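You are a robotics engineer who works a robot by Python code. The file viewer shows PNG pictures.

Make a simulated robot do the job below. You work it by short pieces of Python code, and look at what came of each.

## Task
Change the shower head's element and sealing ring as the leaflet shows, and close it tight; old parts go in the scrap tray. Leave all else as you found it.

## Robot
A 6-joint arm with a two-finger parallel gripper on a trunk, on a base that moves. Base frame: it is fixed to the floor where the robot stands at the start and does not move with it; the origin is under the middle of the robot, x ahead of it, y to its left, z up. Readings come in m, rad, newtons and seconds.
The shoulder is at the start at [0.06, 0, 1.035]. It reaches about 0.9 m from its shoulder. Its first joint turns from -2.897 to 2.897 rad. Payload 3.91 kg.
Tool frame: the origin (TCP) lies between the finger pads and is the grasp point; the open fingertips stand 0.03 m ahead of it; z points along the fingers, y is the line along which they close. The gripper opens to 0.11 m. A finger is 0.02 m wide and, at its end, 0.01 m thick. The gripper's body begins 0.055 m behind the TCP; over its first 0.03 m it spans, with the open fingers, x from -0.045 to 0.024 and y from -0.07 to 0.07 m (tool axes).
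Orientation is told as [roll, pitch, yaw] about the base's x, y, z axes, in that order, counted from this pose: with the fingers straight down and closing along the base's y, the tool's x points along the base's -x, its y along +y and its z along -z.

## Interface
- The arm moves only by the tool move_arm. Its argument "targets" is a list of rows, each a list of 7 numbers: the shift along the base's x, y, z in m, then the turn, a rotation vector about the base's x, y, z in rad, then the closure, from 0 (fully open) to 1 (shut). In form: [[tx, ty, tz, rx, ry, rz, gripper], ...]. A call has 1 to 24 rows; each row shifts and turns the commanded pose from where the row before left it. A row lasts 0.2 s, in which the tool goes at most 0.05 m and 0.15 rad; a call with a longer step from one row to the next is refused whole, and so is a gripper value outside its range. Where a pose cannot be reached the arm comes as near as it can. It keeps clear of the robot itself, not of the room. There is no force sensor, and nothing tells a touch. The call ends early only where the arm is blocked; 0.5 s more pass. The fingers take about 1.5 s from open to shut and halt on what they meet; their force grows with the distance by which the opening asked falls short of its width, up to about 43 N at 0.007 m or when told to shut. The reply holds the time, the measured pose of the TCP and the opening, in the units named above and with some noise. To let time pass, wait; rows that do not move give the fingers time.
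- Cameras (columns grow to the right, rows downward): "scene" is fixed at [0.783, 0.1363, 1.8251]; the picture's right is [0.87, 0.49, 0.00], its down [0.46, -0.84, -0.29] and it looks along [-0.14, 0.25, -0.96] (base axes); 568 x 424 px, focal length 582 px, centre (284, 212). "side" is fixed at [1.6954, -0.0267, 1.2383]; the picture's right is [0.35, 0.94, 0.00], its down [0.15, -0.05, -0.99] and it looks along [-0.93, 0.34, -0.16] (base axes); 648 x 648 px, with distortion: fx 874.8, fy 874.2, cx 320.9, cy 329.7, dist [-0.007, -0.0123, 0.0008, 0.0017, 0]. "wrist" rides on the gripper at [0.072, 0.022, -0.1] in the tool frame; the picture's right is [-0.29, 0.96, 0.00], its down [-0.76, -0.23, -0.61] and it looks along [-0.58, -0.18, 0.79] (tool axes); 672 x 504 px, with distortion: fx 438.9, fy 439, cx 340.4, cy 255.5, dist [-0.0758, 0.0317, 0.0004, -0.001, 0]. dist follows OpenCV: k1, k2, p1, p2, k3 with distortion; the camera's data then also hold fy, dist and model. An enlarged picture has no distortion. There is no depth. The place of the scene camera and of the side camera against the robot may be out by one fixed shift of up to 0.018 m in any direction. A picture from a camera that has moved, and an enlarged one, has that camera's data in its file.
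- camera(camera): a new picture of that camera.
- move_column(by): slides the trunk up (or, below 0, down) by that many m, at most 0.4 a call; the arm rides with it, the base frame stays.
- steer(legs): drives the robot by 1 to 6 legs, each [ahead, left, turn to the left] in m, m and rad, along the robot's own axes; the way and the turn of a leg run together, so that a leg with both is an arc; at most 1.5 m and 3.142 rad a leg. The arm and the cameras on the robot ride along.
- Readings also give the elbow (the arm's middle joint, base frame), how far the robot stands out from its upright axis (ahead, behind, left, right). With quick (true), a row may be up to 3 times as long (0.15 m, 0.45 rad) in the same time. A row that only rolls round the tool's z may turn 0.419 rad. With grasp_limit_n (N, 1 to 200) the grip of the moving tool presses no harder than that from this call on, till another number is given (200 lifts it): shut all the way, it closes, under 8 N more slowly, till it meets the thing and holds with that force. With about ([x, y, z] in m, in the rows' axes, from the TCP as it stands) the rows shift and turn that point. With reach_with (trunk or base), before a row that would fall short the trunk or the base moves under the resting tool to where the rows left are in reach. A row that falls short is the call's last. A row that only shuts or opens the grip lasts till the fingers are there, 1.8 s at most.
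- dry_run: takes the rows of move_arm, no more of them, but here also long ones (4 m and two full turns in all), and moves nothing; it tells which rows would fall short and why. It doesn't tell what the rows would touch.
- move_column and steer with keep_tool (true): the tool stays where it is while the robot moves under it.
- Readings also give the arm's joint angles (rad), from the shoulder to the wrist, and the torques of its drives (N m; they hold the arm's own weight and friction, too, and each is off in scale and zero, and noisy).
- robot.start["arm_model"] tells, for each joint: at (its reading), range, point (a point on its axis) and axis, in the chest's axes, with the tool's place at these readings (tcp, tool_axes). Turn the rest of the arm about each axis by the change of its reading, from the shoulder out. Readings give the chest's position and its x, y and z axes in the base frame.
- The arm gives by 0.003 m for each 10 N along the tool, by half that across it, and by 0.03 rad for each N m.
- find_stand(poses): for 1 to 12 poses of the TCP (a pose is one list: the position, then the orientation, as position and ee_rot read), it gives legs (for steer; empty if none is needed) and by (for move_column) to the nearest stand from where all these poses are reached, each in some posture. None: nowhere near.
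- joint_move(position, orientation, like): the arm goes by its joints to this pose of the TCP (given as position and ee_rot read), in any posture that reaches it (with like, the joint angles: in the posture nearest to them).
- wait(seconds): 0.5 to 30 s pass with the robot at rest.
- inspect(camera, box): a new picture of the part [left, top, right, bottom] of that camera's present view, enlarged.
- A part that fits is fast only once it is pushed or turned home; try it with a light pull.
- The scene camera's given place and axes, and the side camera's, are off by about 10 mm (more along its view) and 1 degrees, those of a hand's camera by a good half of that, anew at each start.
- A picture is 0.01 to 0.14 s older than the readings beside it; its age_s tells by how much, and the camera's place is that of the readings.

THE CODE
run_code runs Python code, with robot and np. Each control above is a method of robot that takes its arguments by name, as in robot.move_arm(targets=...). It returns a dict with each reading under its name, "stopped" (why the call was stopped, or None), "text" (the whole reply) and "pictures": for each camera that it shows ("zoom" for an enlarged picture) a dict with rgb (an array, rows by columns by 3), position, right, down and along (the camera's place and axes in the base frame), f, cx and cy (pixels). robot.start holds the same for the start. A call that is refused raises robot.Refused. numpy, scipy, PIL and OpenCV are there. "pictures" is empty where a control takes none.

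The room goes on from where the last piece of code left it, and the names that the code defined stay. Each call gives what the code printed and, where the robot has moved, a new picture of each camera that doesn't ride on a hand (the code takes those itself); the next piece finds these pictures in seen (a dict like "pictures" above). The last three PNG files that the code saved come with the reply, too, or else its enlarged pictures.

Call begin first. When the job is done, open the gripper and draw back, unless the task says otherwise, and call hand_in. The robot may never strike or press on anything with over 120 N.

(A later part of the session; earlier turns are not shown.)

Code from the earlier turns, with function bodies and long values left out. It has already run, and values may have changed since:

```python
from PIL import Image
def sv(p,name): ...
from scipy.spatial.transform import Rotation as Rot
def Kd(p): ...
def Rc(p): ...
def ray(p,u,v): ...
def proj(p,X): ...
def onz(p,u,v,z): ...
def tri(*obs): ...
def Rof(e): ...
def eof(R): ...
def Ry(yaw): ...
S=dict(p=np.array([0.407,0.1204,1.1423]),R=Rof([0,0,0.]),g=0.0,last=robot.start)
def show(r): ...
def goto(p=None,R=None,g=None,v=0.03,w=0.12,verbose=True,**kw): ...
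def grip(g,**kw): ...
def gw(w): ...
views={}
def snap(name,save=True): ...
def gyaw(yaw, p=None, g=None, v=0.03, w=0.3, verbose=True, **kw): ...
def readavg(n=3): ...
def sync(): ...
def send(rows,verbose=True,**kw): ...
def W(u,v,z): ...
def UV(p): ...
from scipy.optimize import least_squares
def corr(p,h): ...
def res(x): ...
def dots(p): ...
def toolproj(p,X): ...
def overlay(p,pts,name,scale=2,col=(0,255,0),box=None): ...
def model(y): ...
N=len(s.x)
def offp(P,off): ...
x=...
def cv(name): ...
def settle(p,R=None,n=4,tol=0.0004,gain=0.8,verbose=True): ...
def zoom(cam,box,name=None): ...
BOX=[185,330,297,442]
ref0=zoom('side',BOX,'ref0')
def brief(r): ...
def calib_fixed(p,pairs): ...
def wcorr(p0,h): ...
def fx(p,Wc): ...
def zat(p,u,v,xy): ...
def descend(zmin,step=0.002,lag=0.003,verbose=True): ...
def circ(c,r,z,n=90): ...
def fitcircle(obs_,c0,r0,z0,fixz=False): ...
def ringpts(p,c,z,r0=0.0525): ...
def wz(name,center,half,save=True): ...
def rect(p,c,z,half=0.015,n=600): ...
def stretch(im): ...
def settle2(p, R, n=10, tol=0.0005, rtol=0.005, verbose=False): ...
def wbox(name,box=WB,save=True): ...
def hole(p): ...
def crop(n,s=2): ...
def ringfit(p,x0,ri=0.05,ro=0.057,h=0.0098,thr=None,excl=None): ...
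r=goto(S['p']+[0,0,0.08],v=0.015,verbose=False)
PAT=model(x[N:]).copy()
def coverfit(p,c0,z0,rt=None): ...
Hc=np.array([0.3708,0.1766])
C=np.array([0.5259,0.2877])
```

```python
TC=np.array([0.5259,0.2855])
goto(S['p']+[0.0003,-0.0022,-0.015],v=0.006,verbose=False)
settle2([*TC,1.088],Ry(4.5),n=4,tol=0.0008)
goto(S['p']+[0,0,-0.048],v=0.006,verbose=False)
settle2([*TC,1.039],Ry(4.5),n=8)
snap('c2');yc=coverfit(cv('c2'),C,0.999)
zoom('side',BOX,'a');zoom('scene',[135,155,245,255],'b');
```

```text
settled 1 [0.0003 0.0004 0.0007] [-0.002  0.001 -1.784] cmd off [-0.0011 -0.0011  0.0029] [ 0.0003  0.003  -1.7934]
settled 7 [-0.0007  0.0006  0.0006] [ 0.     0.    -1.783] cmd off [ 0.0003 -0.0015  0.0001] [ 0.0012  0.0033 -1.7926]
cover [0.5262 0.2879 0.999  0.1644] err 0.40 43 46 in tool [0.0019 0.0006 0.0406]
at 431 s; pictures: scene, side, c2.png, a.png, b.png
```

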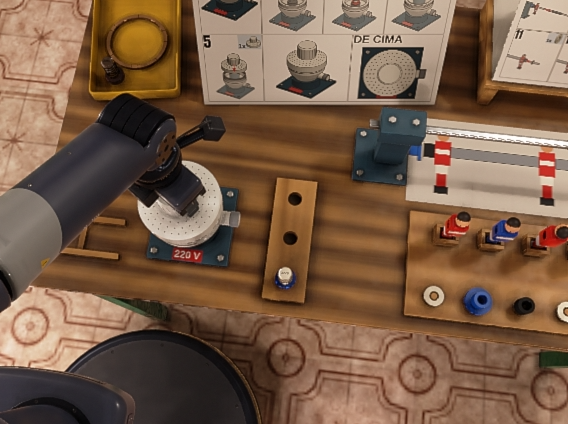

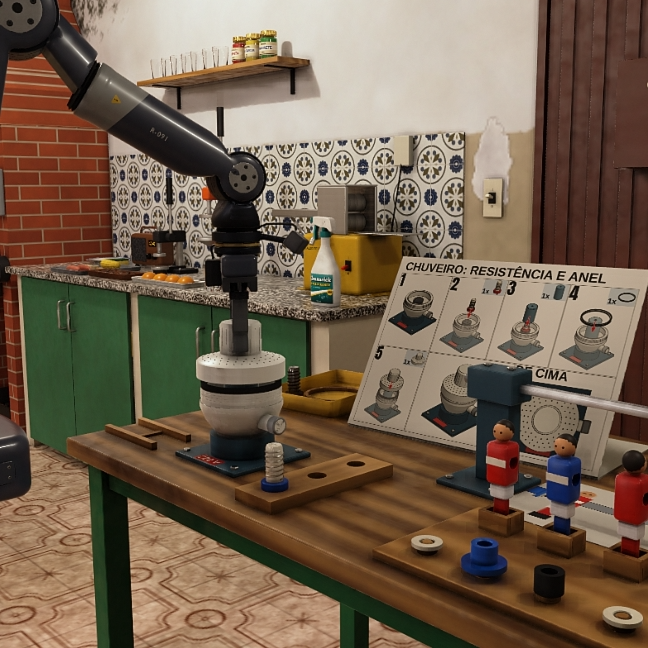

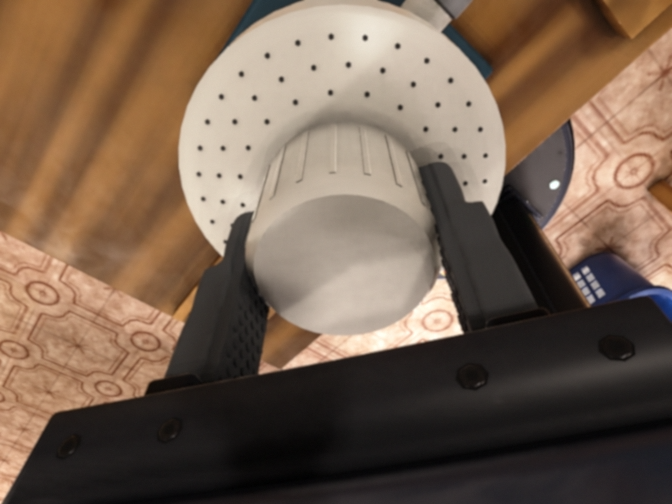

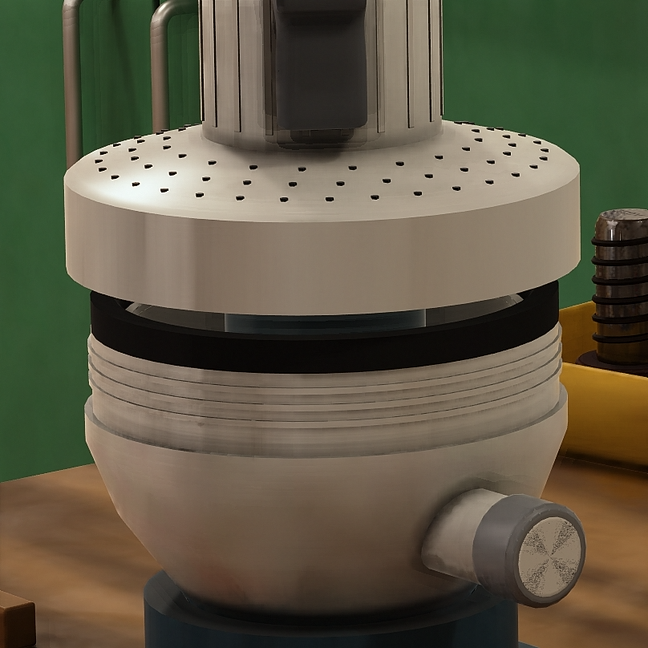

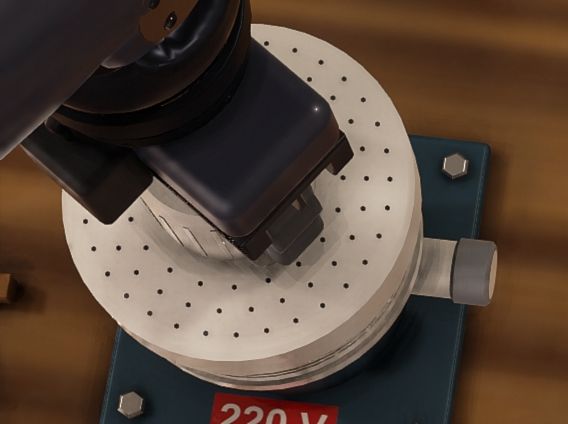

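```python
c=descend(1.014,step=0.002,lag=0.003);print(c)
zoom('side',BOX,'a');snap('c3',save=False);yc=coverfit(cv('c3'),C,S['last']['position'][2]-0.04)
```

```text
z 1.0353 lag -0.0023 [0.5259 0.285 ] [ 0.     0.    -1.783] [  0.78 -10.2    0.42  -6.19  -0.09  -0.14  -0.18]
  z 1.0342 lag -0.0014 [0.5263 0.2857] [ 0.     0.    -1.783] [  0.98 -10.21   0.36  -6.22  -0.1   -0.13  -0.2 ]
  z 1.0333 lag -0.0003 [0.5267 0.2859] [ 0.     0.    -1.783] [  0.64 -10.3    0.36  -6.01  -0.09  -0.16  -0.19]
  z 1.0313 lag -0.0003 [0.5256 0.2856] [ 0.     0.    -1.783] [  1.   -10.33   0.36  -6.13  -0.09  -0.16  -0.2 ]
  z 1.0303 lag 0.0007 [0.5258 0.2855] [-0.002  0.    -1.783] [ 0.75 -9.91  0.41 -5.79 -0.41 -0.1  -0.15]
  z 1.0270 lag -0.0006 [0.527 0.285] [-0.002  0.002 -1.783] [  1.15 -10.04   0.33  -5.61  -0.26   0.09  -0.19]
  z 1.0245 lag -0.0011 [0.5279 0.2855] [ 0.     0.    -1.783] [  1.32 -10.24   0.36  -6.1   -0.08  -0.12  -0.23]
  z 1.0226 lag -0.0010 [0.5259 0.2852] [ 0.     0.    -1.783] [  0.58 -10.58   0.33  -5.92  -0.1   -0.17  -0.19]
  z 1.0203 lag -0.0013 [0.5245 0.286 ] [ 0.     0.    -1.783] [  1.56 -10.71   0.36  -6.37  -0.88   0.    -0.17]
  z 1.0203 lag 0.0007 [0.5246 0.286 ] [ 0.     0.    -1.783] [ 2.89 -9.03  0.42 -5.25 -0.41 -0.47 -0.21]
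  z 1.0203 lag 0.0027 [0.5246 0.286 ] [ 0.     0.    -1.783] [ 2.72 -7.44  0.41 -4.38 -0.53 -0.43 -0.23]
True
cover [0.5266 0.2868 0.98   0.1658] err 0.40 43 46 in tool [0.0012 0.0018 0.0403]
at 437 s; pictures: scene, side, a.png
```

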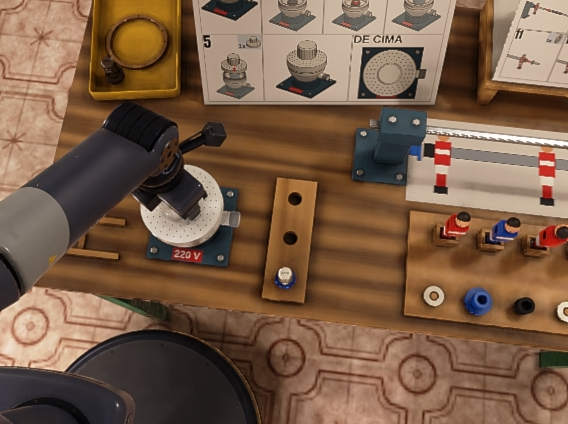

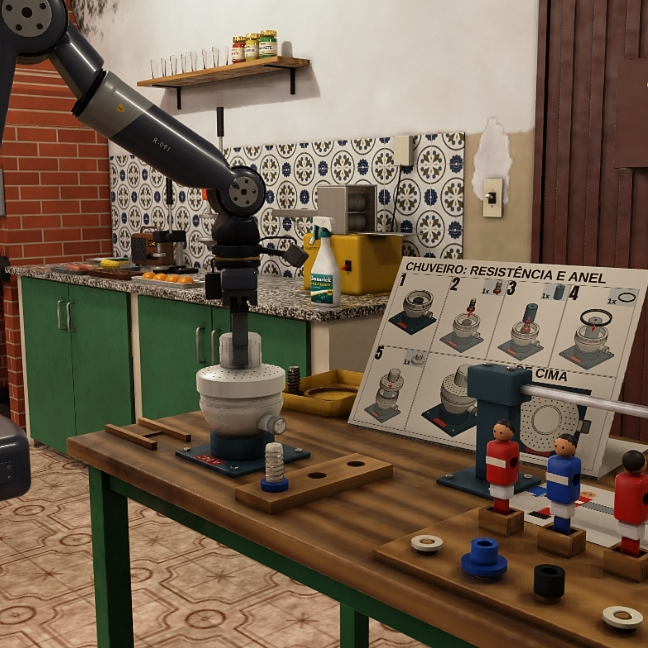

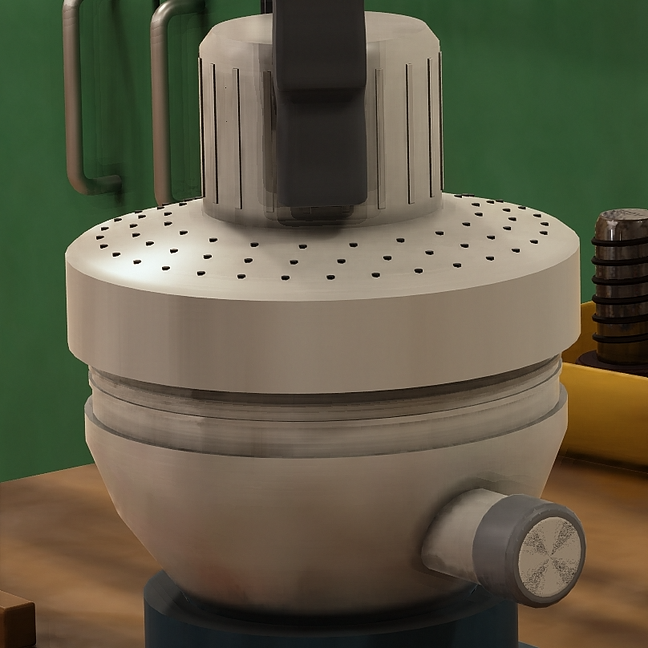

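```python
r=send([[-0.0008,0.0002,0.0015,0,0,0,1]],verbose=False);brief(r)
offt=np.array([0.0022,0.0005])
def offw(yaw): return (Ry(yaw)@np.r_[offt,0])[:2]
for i in range(4):
    y1=S['yaw']-0.25
    d=offw(S['yaw'])-offw(y1)
    r=gyaw(y1,S['p']+[*d,-0.25*0.004/6.283],w=0.1,verbose=False);brief(r)
zoom('side',BOX,'a');snap('c4',save=False);yc=coverfit(cv('c4'),C,S['last']['position'][2]-0.04)
```

```text
yaw 4.50 pos [0.5246 0.286  1.0203] rot [ 0.     0.    -1.783] w 0.0558 cmd [0.5254 0.2842 1.0186] tq [ 0.45 -9.91  0.42 -5.11 -0.15  0.13 -0.15]
yaw 4.25 pos [0.5241 0.2861 1.0201] rot [ 0.    0.   -2.03] w 0.0558 cmd [0.5249 0.2845 1.0185] tq [ 1.32 -8.57  0.43 -4.58 -0.24 -0.03 -0.14]
yaw 4.00 pos [0.5254 0.2867 1.0199] rot [ 0.     0.    -2.282] w 0.0558 cmd [0.5245 0.2849 1.0183] tq [ 1.21 -8.62  0.41 -4.55 -0.29 -0.04 -0.12]
yaw 3.75 pos [0.5251 0.287  1.0198] rot [-0.001  0.    -2.533] w 0.0558 cmd [0.5242 0.2854 1.0181] tq [ 1.31 -8.54  0.42 -4.64 -0.23  0.05 -0.12]
yaw 3.50 pos [0.5234 0.287  1.0189] rot [-0.002  0.    -2.777] w 0.0558 cmd [0.5241 0.2859 1.018 ] tq [ 1.29 -7.56  0.49 -4.19 -0.2  -0.08 -0.16]
cover [0.5263 0.2879 0.9794 2.3156] err 0.30 44 45 in tool [0.0031 0.0003 0.0395]
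at 441 s; pictures: scene, side, a.png
```

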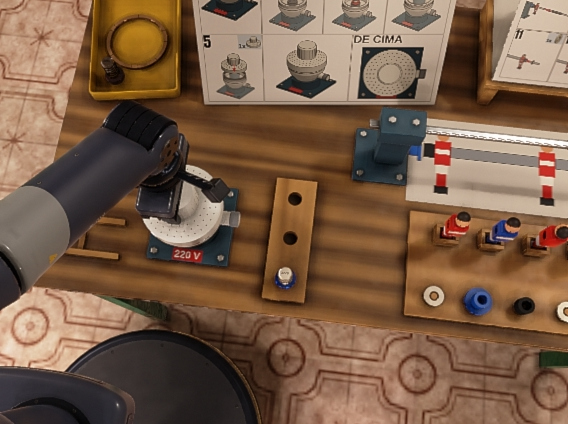

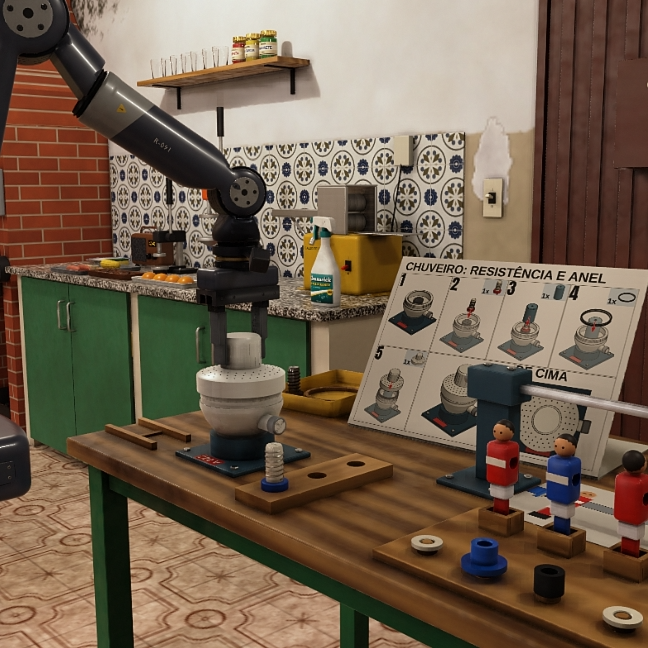

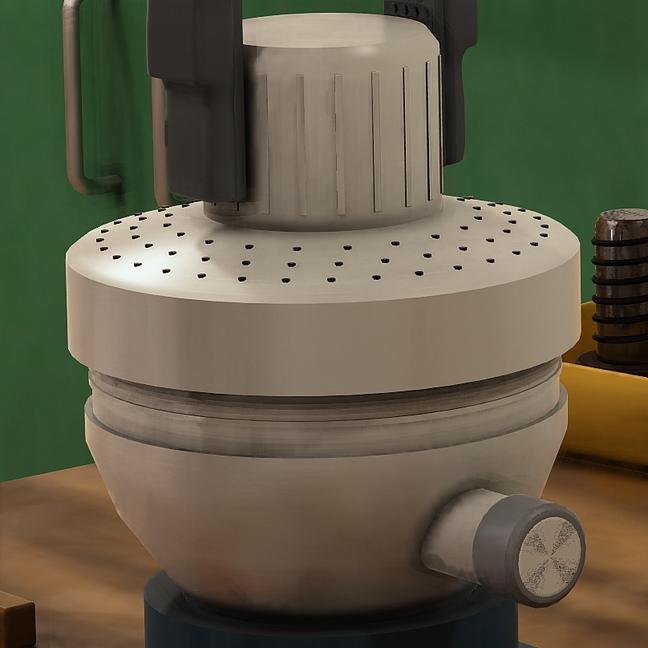

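```python
turned=1.0
def regrip(z):
    send([[0,0,0.001,0,0,0,1]],verbose=False)
    grip(gw(0.08),verbose=False)
    gyaw(4.5,[*C,z]+(S['p']-np.array(S['last']['position'])),w=0.14,verbose=False)
    settle2([*C,z],Ry(4.5),n=8,tol=0.0006)
    grip(1.0,grasp_limit_n=10,verbose=False);r=grip(1.0,grasp_limit_n=200,verbose=False);brief(r)
def screw(dy,w=0.3):
    global turned
    n=int(np.ceil(dy/w));r=send([[0,0,-dy/n*0.004/6.283,0,0,-dy/n,1]]*n,verbose=False);S['yaw']-=dy;turned+=dy
    lag=(r['ee_rot'][2]-eof(S['R'])[2]+np.pi)%(2*np.pi)-np.pi
    print('turned %.2f lag %.3f'%(turned,lag),np.array(r['position']),r['gripper_width'],np.array(r['joint torques']));return r,lag
regrip(1.0198)
for i in range(10): r,lag=screw(0.58)
zoom('side',BOX,'a');snap('c5',save=False);yc=coverfit(cv('c5'),C,S['last']['position'][2]-0.04)
```

```text
settled 7 [ 0.0001 -0.0007  0.0005] [ 0.007 -0.001 -1.782] cmd off [ 0.0006 -0.0022  0.0015] [-0.0018 -0.0009 -1.7967]
yaw 4.50 pos [0.526  0.287  1.0204] rot [ 0.    -0.004 -1.782] w 0.0558 cmd [0.5265 0.2855 1.0213] tq [  2.57 -10.01   0.44  -5.72  -0.67   0.03  -0.15]
turned 1.58 lag 0.015 [0.526 0.287 1.02 ] 0.0558 [ 1.09 -9.68  0.3  -5.22 -0.25  0.36 -0.13]
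turned 2.16 lag 0.007 [0.526  0.2885 1.0192] 0.0558 [  2.55 -10.83   0.45  -5.9   -0.45   0.29  -0.19]
turned 2.74 lag 0.009 [0.526  0.2885 1.0189] 0.0558 [  2.43 -10.46   0.38  -5.83  -0.7    0.05  -0.16]
turned 3.32 lag 0.007 [0.5263 0.2876 1.018 ] 0.0558 [  2.14 -11.     0.31  -4.93  -0.36   0.65  -0.11]
turned 3.90 lag 0.011 [0.5263 0.2876 1.0176] 0.0558 [  1.25 -10.61   0.37  -6.05  -0.13   0.34  -0.19]
turned 4.48 lag 0.009 [0.5268 0.2878 1.0195] 0.0558 [  1.81 -10.56   0.42  -5.42  -0.34   0.71  -0.15]
turned 5.06 lag 0.011 [0.5268 0.2878 1.0192] 0.0558 [  2.08 -10.77   0.38  -5.06  -0.26   0.58  -0.14]
turned 5.64 lag 0.005 [0.5248 0.288  1.0174] 0.0558 [  1.82 -10.86   0.4   -5.21  -0.37   0.59  -0.15]
turned 6.22 lag 0.012 [0.5248 0.288  1.017 ] 0.0558 [  1.06 -10.78   0.41  -6.16  -0.22   0.25  -0.15]
turned 6.80 lag 0.012 [0.5261 0.2872 1.0164] 0.0558 [  1.08 -10.69   0.27  -6.23  -0.19   0.32  -0.12]
cover [0.5274 0.2866 0.9761 2.7949] err 0.28 43 44 in tool [-0.0008  0.001   0.0403]
at 458 s; pictures: scene, side, a.png
```

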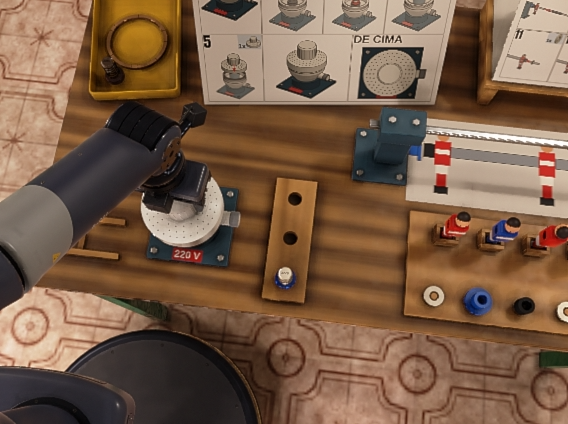

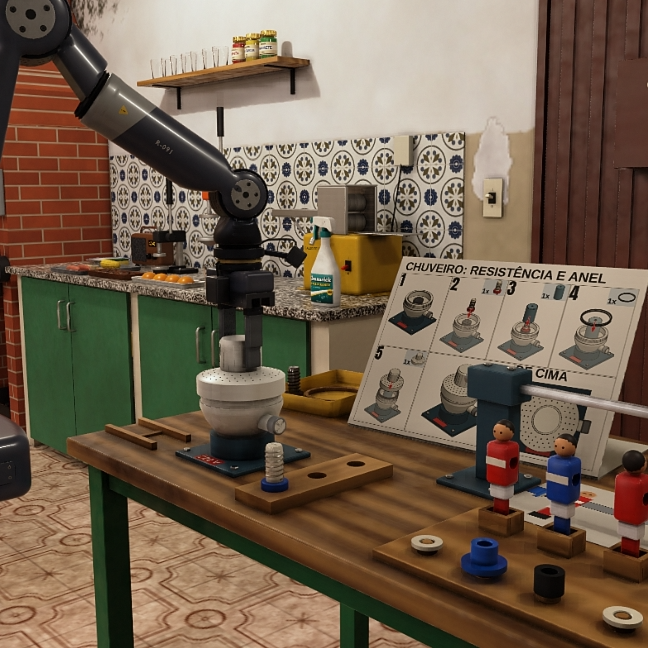

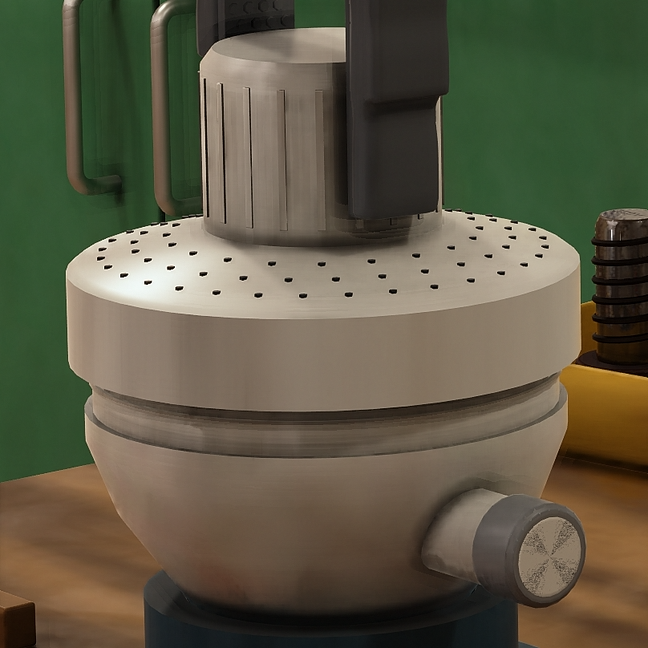

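```python
regrip(1.016)
for i in range(7): r,lag=screw(0.58)
regrip(1.0135)
for i in range(4): r,lag=screw(0.28)
lag0=lag
for i in range(16):
    r,lag=screw(0.08,w=0.08)
    if lag-lag0>0.03 or r['joint torques'][6]>0.7: break
zoom('side',BOX,'a');snap('c6',save=False);yc=coverfit(cv('c6'),C,S['last']['position'][2]-0.04)
```

```text
settled 2 [ 0.0001  0.0004 -0.0001] [-0.002  0.002 -1.787] cmd off [-0.0006 -0.0011  0.0024] [-0.0024 -0.     -1.795 ]
yaw 4.50 pos [0.5264 0.2881 1.0145] rot [ 0.002 -0.002 -1.787] w 0.0554 cmd [0.5253 0.2866 1.0184] tq [  0.09 -10.49   0.3   -6.29   0.14  -0.6   -0.18]
turned 7.38 lag 0.007 [0.5266 0.2881 1.0141] 0.0556 [  0.08 -10.17   0.35  -6.61   0.19  -0.48  -0.13]
turned 7.96 lag 0.008 [0.5264 0.2871 1.0148] 0.0556 [ -0.2  -10.3    0.32  -6.68   0.11  -0.42  -0.15]
turned 8.54 lag 0.007 [0.5264 0.287  1.0144] 0.0556 [ -0.03 -10.17   0.41  -6.52   0.14  -0.47  -0.12]
turned 9.12 lag 0.007 [0.5263 0.2872 1.0126] 0.0556 [  0.21 -10.33   0.4   -6.69   0.21  -0.49  -0.21]
turned 9.70 lag -0.000 [0.5262 0.2872 1.0123] 0.0556 [ -1.65 -10.14   0.44  -6.13   0.25  -0.33  -0.09]
turned 10.28 lag -0.000 [0.5251 0.2872 1.0117] 0.0556 [ -0.67 -10.68   0.36  -5.74   0.86  -0.76  -0.35]
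turned 10.86 lag 0.006 [0.525  0.2873 1.0113] 0.0555 [ -0.41 -10.18   0.51  -7.09  -0.12   0.22  -0.16]
settled 1 [0.     0.0006 0.0003] [-0.002 -0.002 -1.787] cmd off [-0.     -0.0024  0.0032] [-0.0021  0.0006 -1.7954]
yaw 4.50 pos [0.5256 0.2865 1.0126] rot [ 0.003 -0.005 -1.788] w 0.0567 cmd [0.5259 0.2853 1.0167] tq [ -0.09 -11.21   0.36  -7.27   0.08  -0.46  -0.17]
turned 11.14 lag 0.004 [0.5254 0.2866 1.0124] 0.0567 [  0.3  -11.47   0.39  -7.08   0.06  -0.69  -0.2 ]
turned 11.42 lag 0.005 [0.5251 0.2867 1.0123] 0.0567 [  0.   -11.18   0.43  -7.62  -0.25   0.01  -0.17]
turned 11.70 lag 0.007 [0.5244 0.2868 1.0115] 0.0567 [  0.8  -11.51   0.46  -5.9   -0.25  -0.3   -0.14]
turned 11.98 lag 0.010 [0.5243 0.2871 1.0114] 0.0567 [  0.27 -11.26   0.47  -7.03  -0.02  -0.29  -0.2 ]
turned 12.06 lag 0.007 [0.5243 0.2872 1.0113] 0.0567 [ -0.3  -11.26   0.44  -7.11  -0.07  -0.5   -0.16]
turned 12.14 lag 0.013 [0.5243 0.2872 1.0113] 0.0567 [  0.74 -11.46   0.42  -6.01  -0.19  -0.41  -0.13]
turned 12.22 lag 0.008 [0.5243 0.2873 1.0112] 0.0567 [  0.43 -11.3    0.35  -7.11   0.25  -0.43  -0.16]
turned 12.30 lag 0.005 [0.5243 0.2881 1.0123] 0.0567 [  0.26 -11.59   0.35  -6.9    0.26  -0.88  -0.24]
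turned 12.38 lag 0.010 [0.5243 0.2882 1.0123] 0.0567 [  0.12 -11.26   0.35  -7.28   0.2   -0.5   -0.2 ]
turned 12.46 lag 0.005 [0.5243 0.2882 1.0122] 0.0567 [ 0.96 -9.78  0.31 -5.63 -0.2   0.61 -0.15]
turned 12.54 lag 0.007 [0.5243 0.2883 1.0122] 0.0567 [-0.49 -9.49  0.36 -4.02  0.03  0.19 -0.17]
turned 12.62 lag 0.011 [0.5244 0.2883 1.0121] 0.0567 [ 1.1  -9.07  0.34 -4.74  0.04  0.64 -0.24]
turned 12.70 lag 0.012 [0.5244 0.2884 1.012 ] 0.0567 [  1.29 -10.07   0.37  -3.99  -0.5    0.35  -0.16]
turned 12.78 lag 0.008 [0.5244 0.2885 1.0119] 0.0567 [ 2.38 -9.45  0.42 -4.54 -0.13  1.39 -0.31]
turned 12.86 lag 0.008 [0.5245 0.2885 1.0119] 0.0567 [  1.25 -10.27   0.41  -3.67  -0.7    0.42  -0.06]
turned 12.94 lag 0.006 [0.5245 0.2886 1.0118] 0.0565 [  2.02 -10.06   0.34  -3.82  -0.33   0.6   -0.28]
turned 13.02 lag 0.012 [0.5246 0.2886 1.0118] 0.0565 [ 1.04 -9.87  0.37 -3.63  0.2   0.99 -0.3 ]
turned 13.10 lag 0.010 [0.525  0.2876 1.0118] 0.0565 [ 0.54 -9.9   0.28 -3.52  0.04  0.98 -0.29]
turned 13.18 lag 0.008 [0.5251 0.2877 1.0118] 0.0565 [ 0.3  -8.99  0.44 -3.65  0.14  1.42 -0.17]
turned 13.26 lag 0.017 [0.5252 0.2877 1.0117] 0.0565 [ 0.74 -9.05  0.31 -3.44  0.16  1.25  0.11]
cover [0.5282 0.2879 0.9717 2.6193] err 0.15 42 42 in tool [ 0.0016 -0.0026  0.04  ]
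at 503 s; pictures: scene, side, a.png
```

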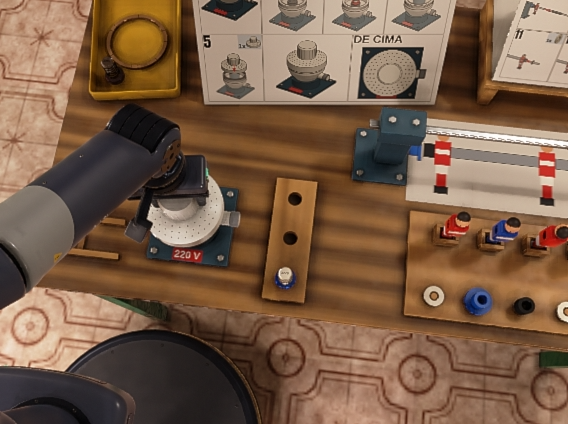

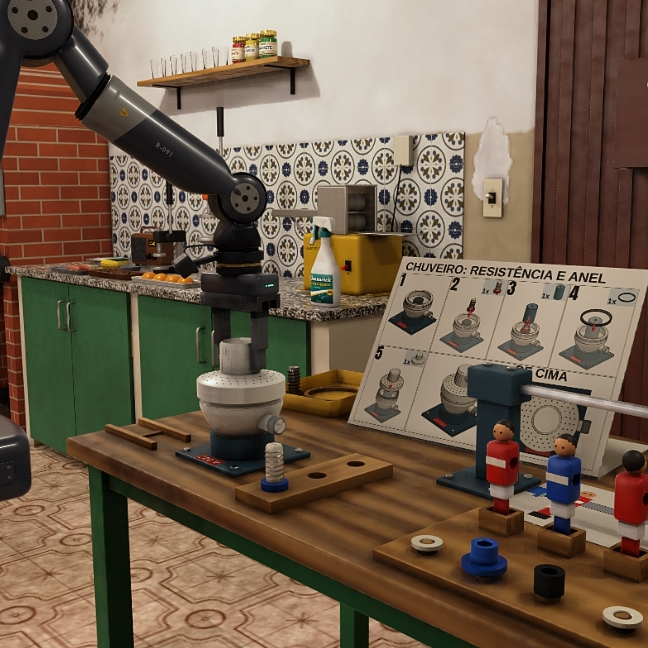

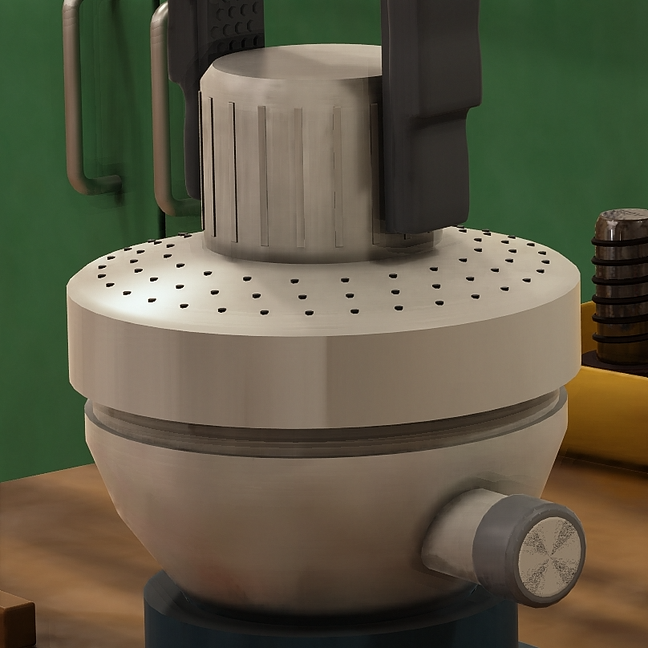

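```python
for i in range(20):
    r,lag=screw(0.03,w=0.03)
    if r['joint torques'][6]>0.65: break
snap('c7',save=False);yc=coverfit(cv('c7'),C,S['last']['position'][2]-0.04)
```

```text
turned 13.29 lag 0.025 [0.5252 0.2877 1.0117] 0.0565 [ 1.33 -8.98  0.4  -3.34  0.44  1.31  0.03]
turned 13.32 lag 0.026 [0.5252 0.2877 1.0117] 0.0565 [ 0.81 -8.98  0.51 -3.31  0.2   1.18  0.31]
turned 13.35 lag 0.030 [0.5252 0.2877 1.0117] 0.0565 [ 1.42 -8.85  0.22 -3.35  0.47  1.3   0.26]
turned 13.38 lag 0.033 [0.5252 0.2877 1.0117] 0.0565 [ 1.2  -8.97  0.39 -3.29  0.47  1.12  0.47]
turned 13.41 lag 0.037 [0.5253 0.2878 1.0117] 0.0565 [ 0.94 -9.37  0.31 -2.77  0.31  0.72  0.57]
turned 13.44 lag 0.043 [0.5253 0.2878 1.0117] 0.0567 [ 0.94 -9.99  0.34 -3.86  0.38  0.98  0.7 ]
cover [0.5269 0.2878 0.9724 2.4642] err 0.28 42 44 in tool [ 0.0007 -0.0014  0.0393]
at 505 s; pictures: scene, side
```

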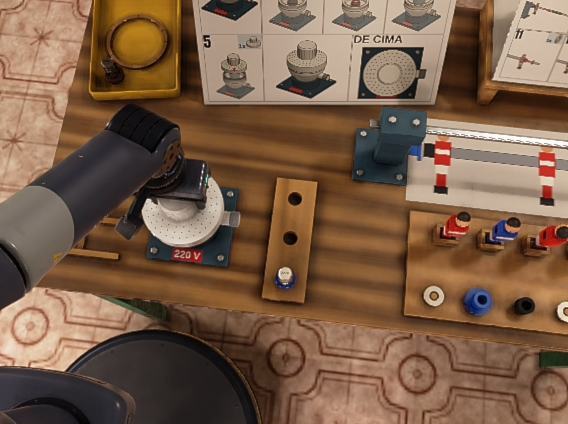

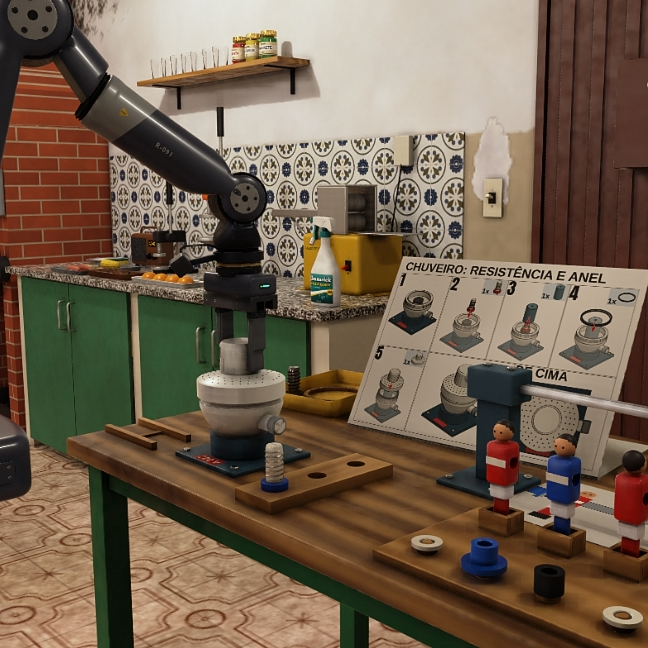

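```python
for i in range(8):
    r,lag=screw(0.025,w=0.03);print('    yaw',r['ee_rot'][2])
    if r['joint torques'][6]>1.25: break
snap('c8',save=False);yc=coverfit(cv('c8'),C,S['last']['position'][2]-0.04)
```

```text
turned 13.46 lag 0.040 [0.5253 0.2878 1.0117] 0.0565 [ 1.61 -9.84  0.19 -3.42  0.63  0.88  0.74]
    yaw 1.923
turned 13.49 lag 0.047 [0.5253 0.2878 1.0117] 0.0565 [  1.59 -10.03   0.45  -3.39   0.59   0.85   0.72]
    yaw 1.905
turned 13.51 lag 0.050 [0.5253 0.2878 1.0117] 0.0565 [ 2.14 -9.76  0.22 -3.73  0.87  1.2   0.73]
    yaw 1.883
turned 13.54 lag 0.051 [0.5254 0.2876 1.0117] 0.0566 [ 1.9  -9.41  0.41 -3.09  0.78  0.88  0.98]
    yaw 1.859
turned 13.56 lag 0.055 [0.5257 0.2873 1.0112] 0.0569 [  1.97 -10.09   0.4   -3.78   0.86   0.77   0.96]
    yaw 1.838
turned 13.59 lag 0.046 [0.5268 0.2866 1.0112] 0.0569 [ 0.58 -9.54  0.46 -4.92  0.89  0.53  0.94]
    yaw 1.804
turned 13.61 lag 0.052 [0.5269 0.2861 1.0112] 0.0573 [ 2.02 -9.89  0.42 -5.27  0.71  0.16  0.93]
    yaw 1.785
turned 13.64 lag 0.042 [0.5263 0.2861 1.0123] 0.0574 [  1.1  -10.17   0.43  -4.83   0.94   0.37   0.86]
    yaw 1.75
cover [0.5275 0.2882 0.9715 2.3645] err 0.28 41 43 in tool [-0.0017 -0.0015  0.0408]
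at 509 s; pictures: scene, side
```

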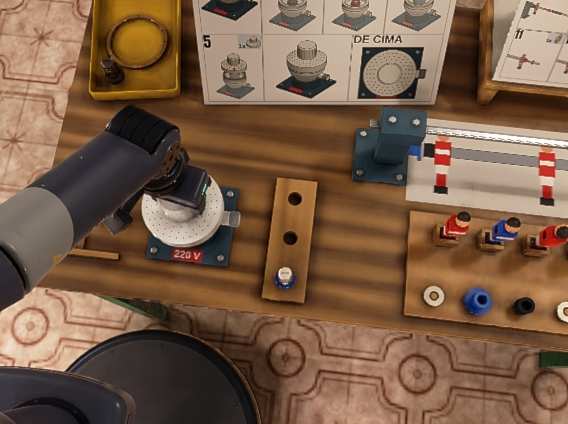

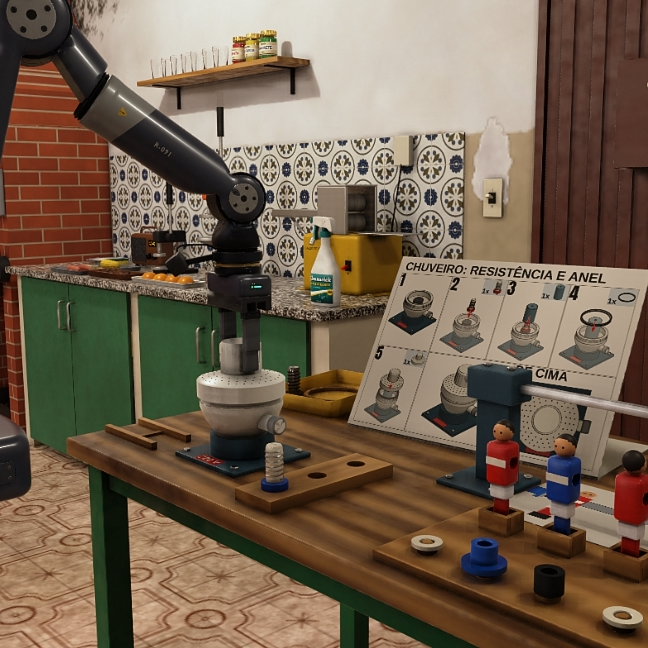

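```python
send([[0,0,0,0,0,0.04,1]],verbose=False);S['yaw']+=0.04
grip(gw(0.08),verbose=False)
snap('c9',save=False);yc=coverfit(cv('c9'),C,0.9715)
gyaw(2.6,w=0.14,verbose=False)
settle2([*C,1.0105],Ry(2.6),n=8,tol=0.0006)
grip(1.0,grasp_limit_n=10,verbose=False);r=grip(1.0,grasp_limit_n=200,verbose=False);brief(r)
snap('c10',save=False);yc=coverfit(cv('c10'),C,0.9715)
for k in range(2):
    for i in range(4):
        r=send([[0,0,0,0,0,-0.03,1]],verbose=False);S['yaw']-=0.03;brief(r)
    snap('c11',save=False);yc=coverfit(cv('c11'),C,0.9715)
    if r['joint torques'][6]>1.4: break
```

```text
cover [0.5262 0.288  0.9724 2.3715] err 0.37 38 41 in tool [-0.0013 -0.0006  0.0395]
settled 7 [ 0.0006 -0.0005 -0.0007] [ 0.004 -0.008  2.594] cmd off [ 0.0012 -0.0021  0.004 ] [-0.0003 -0.0045  2.5896]
yaw 2.60 pos [0.5266 0.2873 1.0095] rot [ 0.001 -0.001  2.595] w 0.0566 cmd [0.5271 0.2856 1.0145] tq [  0.81 -13.04   0.48  -7.51  -0.36   0.33  -0.04]
cover [0.5276 0.2864 0.9722 2.3699] err 0.21 40 41 in tool [0.0013 0.0002 0.0373]
yaw 2.57 pos [0.5266 0.2872 1.0096] rot [ 0.    -0.002  2.588] w 0.0566 cmd [0.5271 0.2856 1.0145] tq [  1.39 -13.01   0.43  -7.39   0.16   0.03   0.35]
yaw 2.54 pos [0.527  0.2871 1.0097] rot [-0.001  0.     2.558] w 0.0564 cmd [0.5271 0.2856 1.0145] tq [  2.84 -12.88   0.3   -8.07  -0.12  -0.33   0.21]
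yaw 2.51 pos [0.5267 0.2871 1.0098] rot [ 0.001 -0.004  2.521] w 0.0557 cmd [0.5271 0.2856 1.0145] tq [  1.43 -12.43   0.39  -7.71   0.13  -0.55   0.16]
yaw 2.48 pos [0.5273 0.2878 1.0093] rot [ 0.    -0.004  2.501] w 0.0557 cmd [0.5271 0.2856 1.0145] tq [  2.35 -12.37   0.37  -7.96   0.07  -0.48   0.4 ]
cover [0.5266 0.2884 0.9717 2.3647] err 0.25 42 43 in tool [-0.0008 -0.      0.0376]
yaw 2.45 pos [0.5269 0.2878 1.0094] rot [ 0.001 -0.004  2.485] w 0.0557 cmd [0.5271 0.2856 1.0145] tq [  1.97 -11.85   0.34  -8.22   0.59  -0.42   0.85]
yaw 2.42 pos [0.5268 0.2879 1.0094] rot [-0.001 -0.004  2.459] w 0.0556 cmd [0.5271 0.2856 1.0145] tq [  2.45 -12.12   0.33  -7.07   0.7   -0.04   1.04]
yaw 2.39 pos [0.5268 0.2879 1.0094] rot [-0.002 -0.003  2.432] w 0.0556 cmd [0.5271 0.2856 1.0145] tq [  2.8  -12.     0.39  -6.88   0.76   0.06   1.09]
yaw 2.36 pos [0.5268 0.288  1.0094] rot [ 0.    -0.005  2.411] w 0.0556 cmd [0.5271 0.2856 1.0145] tq [  2.75 -11.89   0.31  -6.91   0.79   0.12   1.2 ]
cover [0.5262 0.2879 0.9722 2.3091] err 0.17 42 42 in tool [-0.0002  0.0005  0.0372]
at 523 s; pictures: scene, side
```

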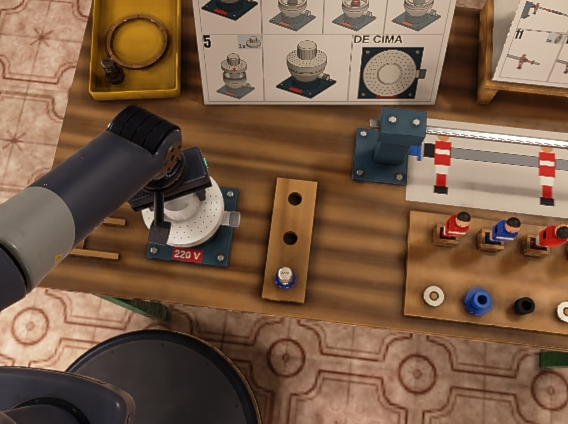

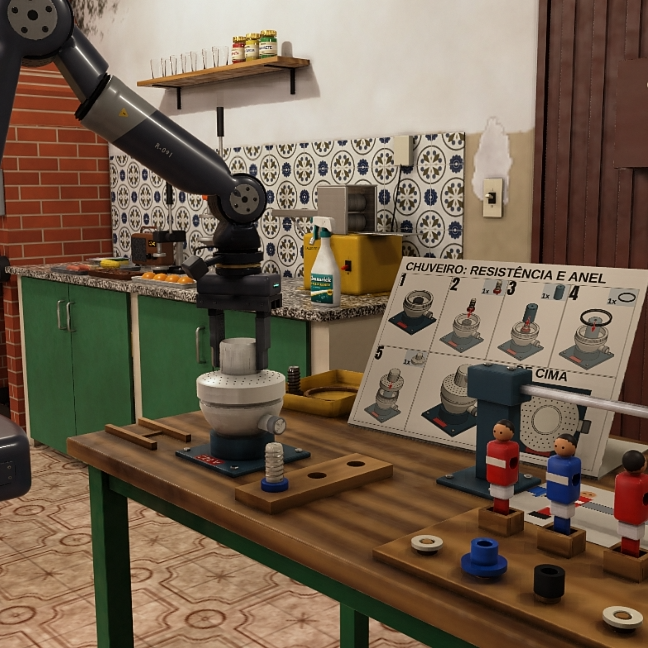

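```python
for i in range(4):
    r=send([[0,0,0,0,0,-0.025,1]],verbose=False);S['yaw']-=0.025;brief(r)
    if r['joint torques'][6]>1.45: break
snap('c11',save=False);yc=coverfit(cv('c11'),C,0.9715)
send([[0,0,-0.002,0,0,0.04,1]],verbose=False);S['yaw']+=0.04;brief(S['last'])
grip(0.0,verbose=False)
snap('c12',save=False);yc=coverfit(cv('c12'),C,0.9715)
goto(S['p']+[0,0,0.11],v=0.02)
z=zoom('side',BOX);Image.fromarray(np.hstack([ref0['rgb'],z['rgb']]).astype(np.uint8)).save('a.png')
snap('c13');yc=coverfit(cv('c13'),C,0.9715)
```

```text
yaw 2.34 pos [0.5273 0.2875 1.0095] rot [ 0.002 -0.003  2.379] w 0.0562 cmd [0.5271 0.2856 1.0145] tq [  3.65 -12.08   0.36  -7.79   0.53  -0.38   1.15]
yaw 2.31 pos [0.5268 0.2878 1.0095] rot [-0.001  0.002  2.353] w 0.0564 cmd [0.5271 0.2856 1.0145] tq [  2.5  -11.92   0.45  -7.95   0.83  -0.4    1.16]
yaw 2.29 pos [0.5268 0.2878 1.0096] rot [-0.002 -0.007  2.327] w 0.0566 cmd [0.5271 0.2856 1.0145] tq [  3.5  -12.     0.38  -8.37   0.66  -0.78   1.07]
yaw 2.26 pos [0.5266 0.2874 1.0104] rot [-0.001 -0.007  2.297] w 0.0567 cmd [0.5271 0.2856 1.0145] tq [  2.54 -11.96   0.17  -7.1    0.68   0.09   1.04]
cover [0.5261 0.2877 0.9719 2.3004] err 0.29 40 42 in tool [-0.0002  0.0002  0.0385]
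yaw 2.30 pos [0.5266 0.2874 1.0104] rot [-0.001 -0.007  2.297] w 0.0566 cmd [0.5271 0.2856 1.0125] tq [ 0.8  -8.1   0.36 -4.39 -0.35  0.05  0.  ]
cover [0.5266 0.2873 0.9731 2.3025] err 0.48 42 47 in tool [-0.001  -0.0005  0.0348]
t 528.4 pos [0.5246 0.2872 1.118 ] rot [ 0.003 -0.007  2.297] w 0.1101 stop None 
   q [ 0.358  0.367  0.     1.51   0.005  1.262 -0.71 ] tq [ 0.25 -9.12  0.23 -7.09 -0.09 -0.09 -0.14]
cover [0.5267 0.2882 0.9727 2.3035] err 0.15 61 62 in tool [ 0.0017 -0.0027  0.1453]
at 528 s; pictures: scene, side, a.png, c13.png
```

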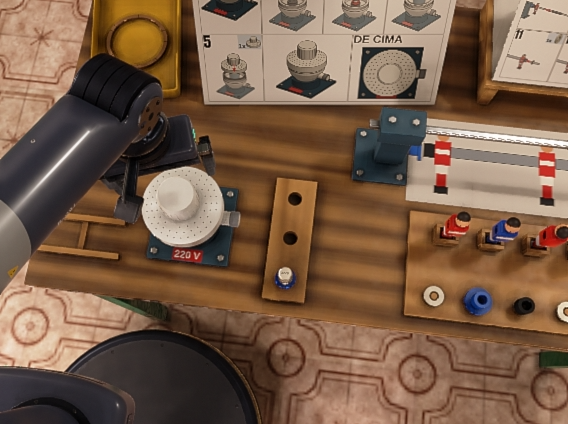

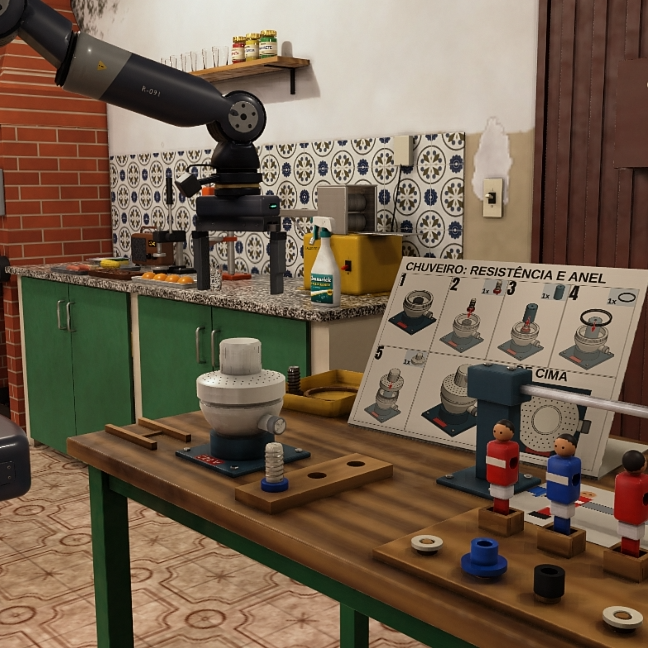

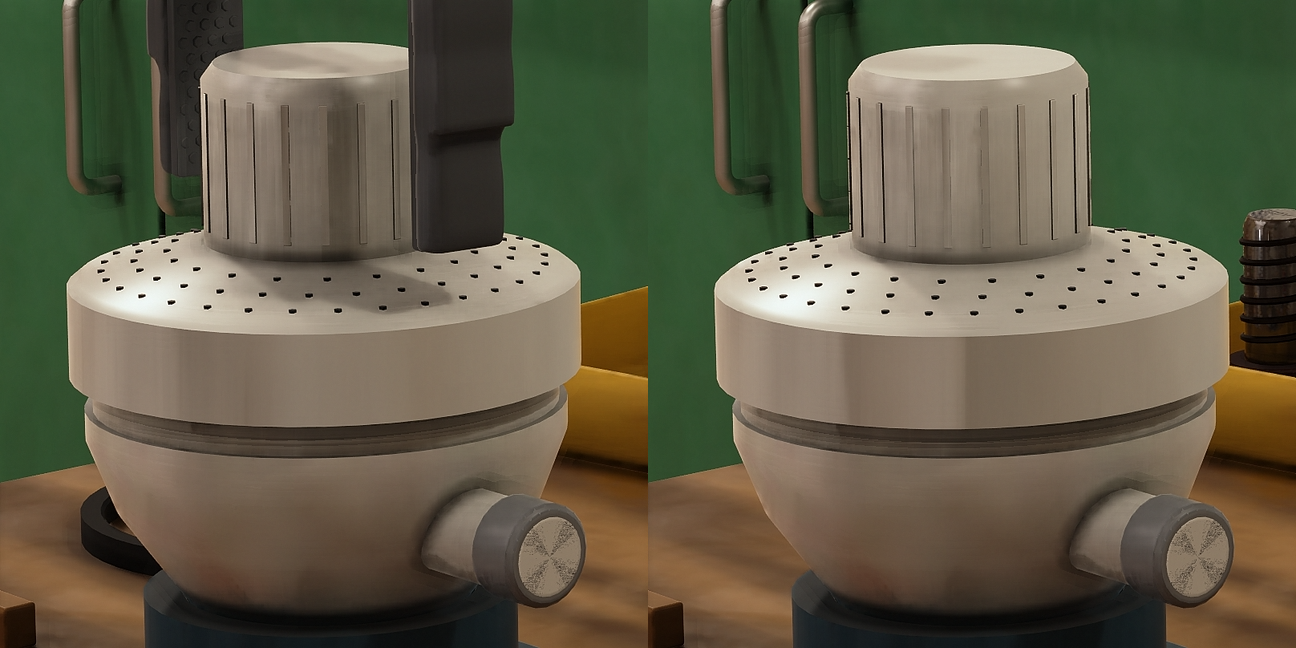

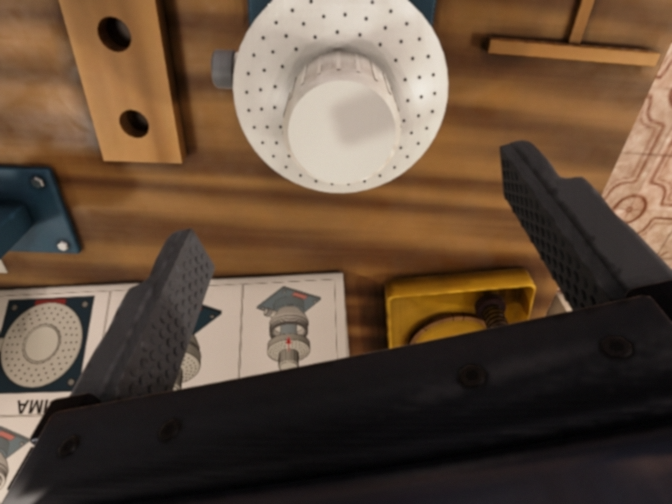

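```python
gyaw(1.95,[0.43,0.14,1.22],g=0.0)
robot.wait(seconds=2)
a=robot.start['pictures']['scene']['rgb'];b=robot.camera(camera='scene')['pictures']['scene']['rgb']
Image.fromarray(np.hstack([a,b]).astype(np.uint8)).save('a.png')
zoom('scene',[70,0,230,120],'b');
```

```text
t 530.8 pos [0.4303 0.1404 1.2141] rot [ 0.004 -0.007  1.953] w 0.1101 stop None 
   q [ 0.012 -0.051  0.     1.667  0.005  1.52  -0.021] tq [ 1.17 -3.87  0.39 -7.77 -0.05 -0.08 -0.23]
at 533 s; pictures: scene, side, a.png, b.png
```

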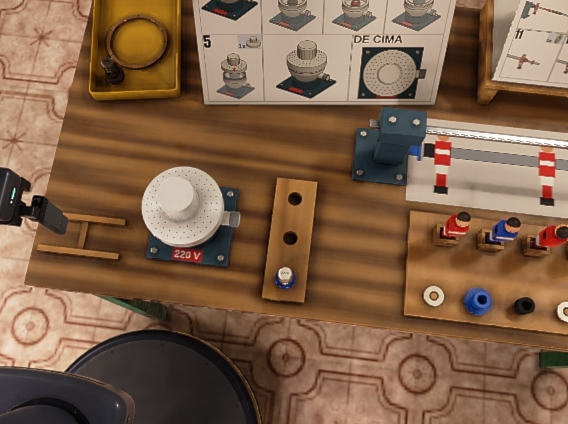

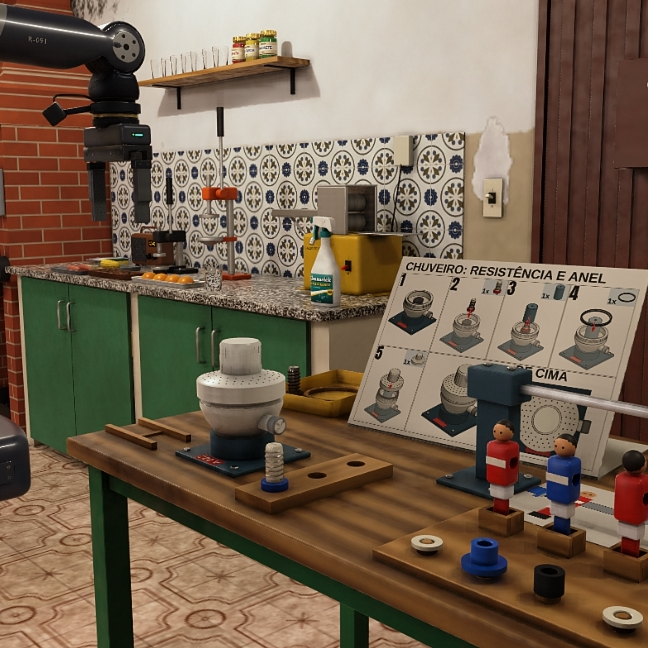

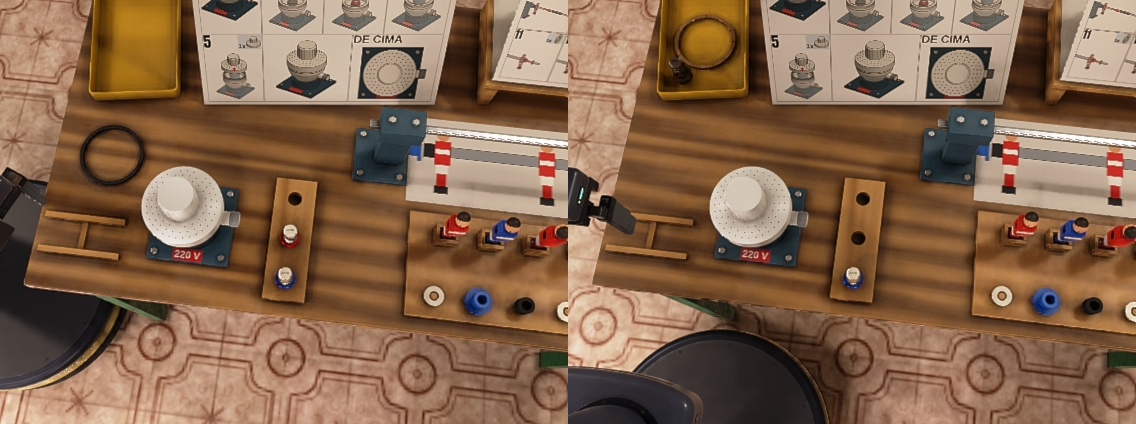

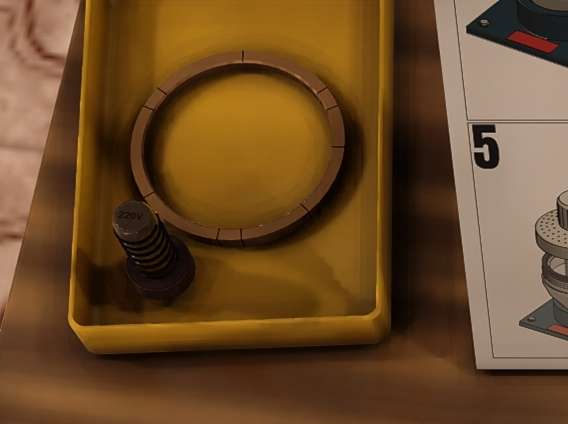

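Request:
hand_in()

```text
Handed in.
```

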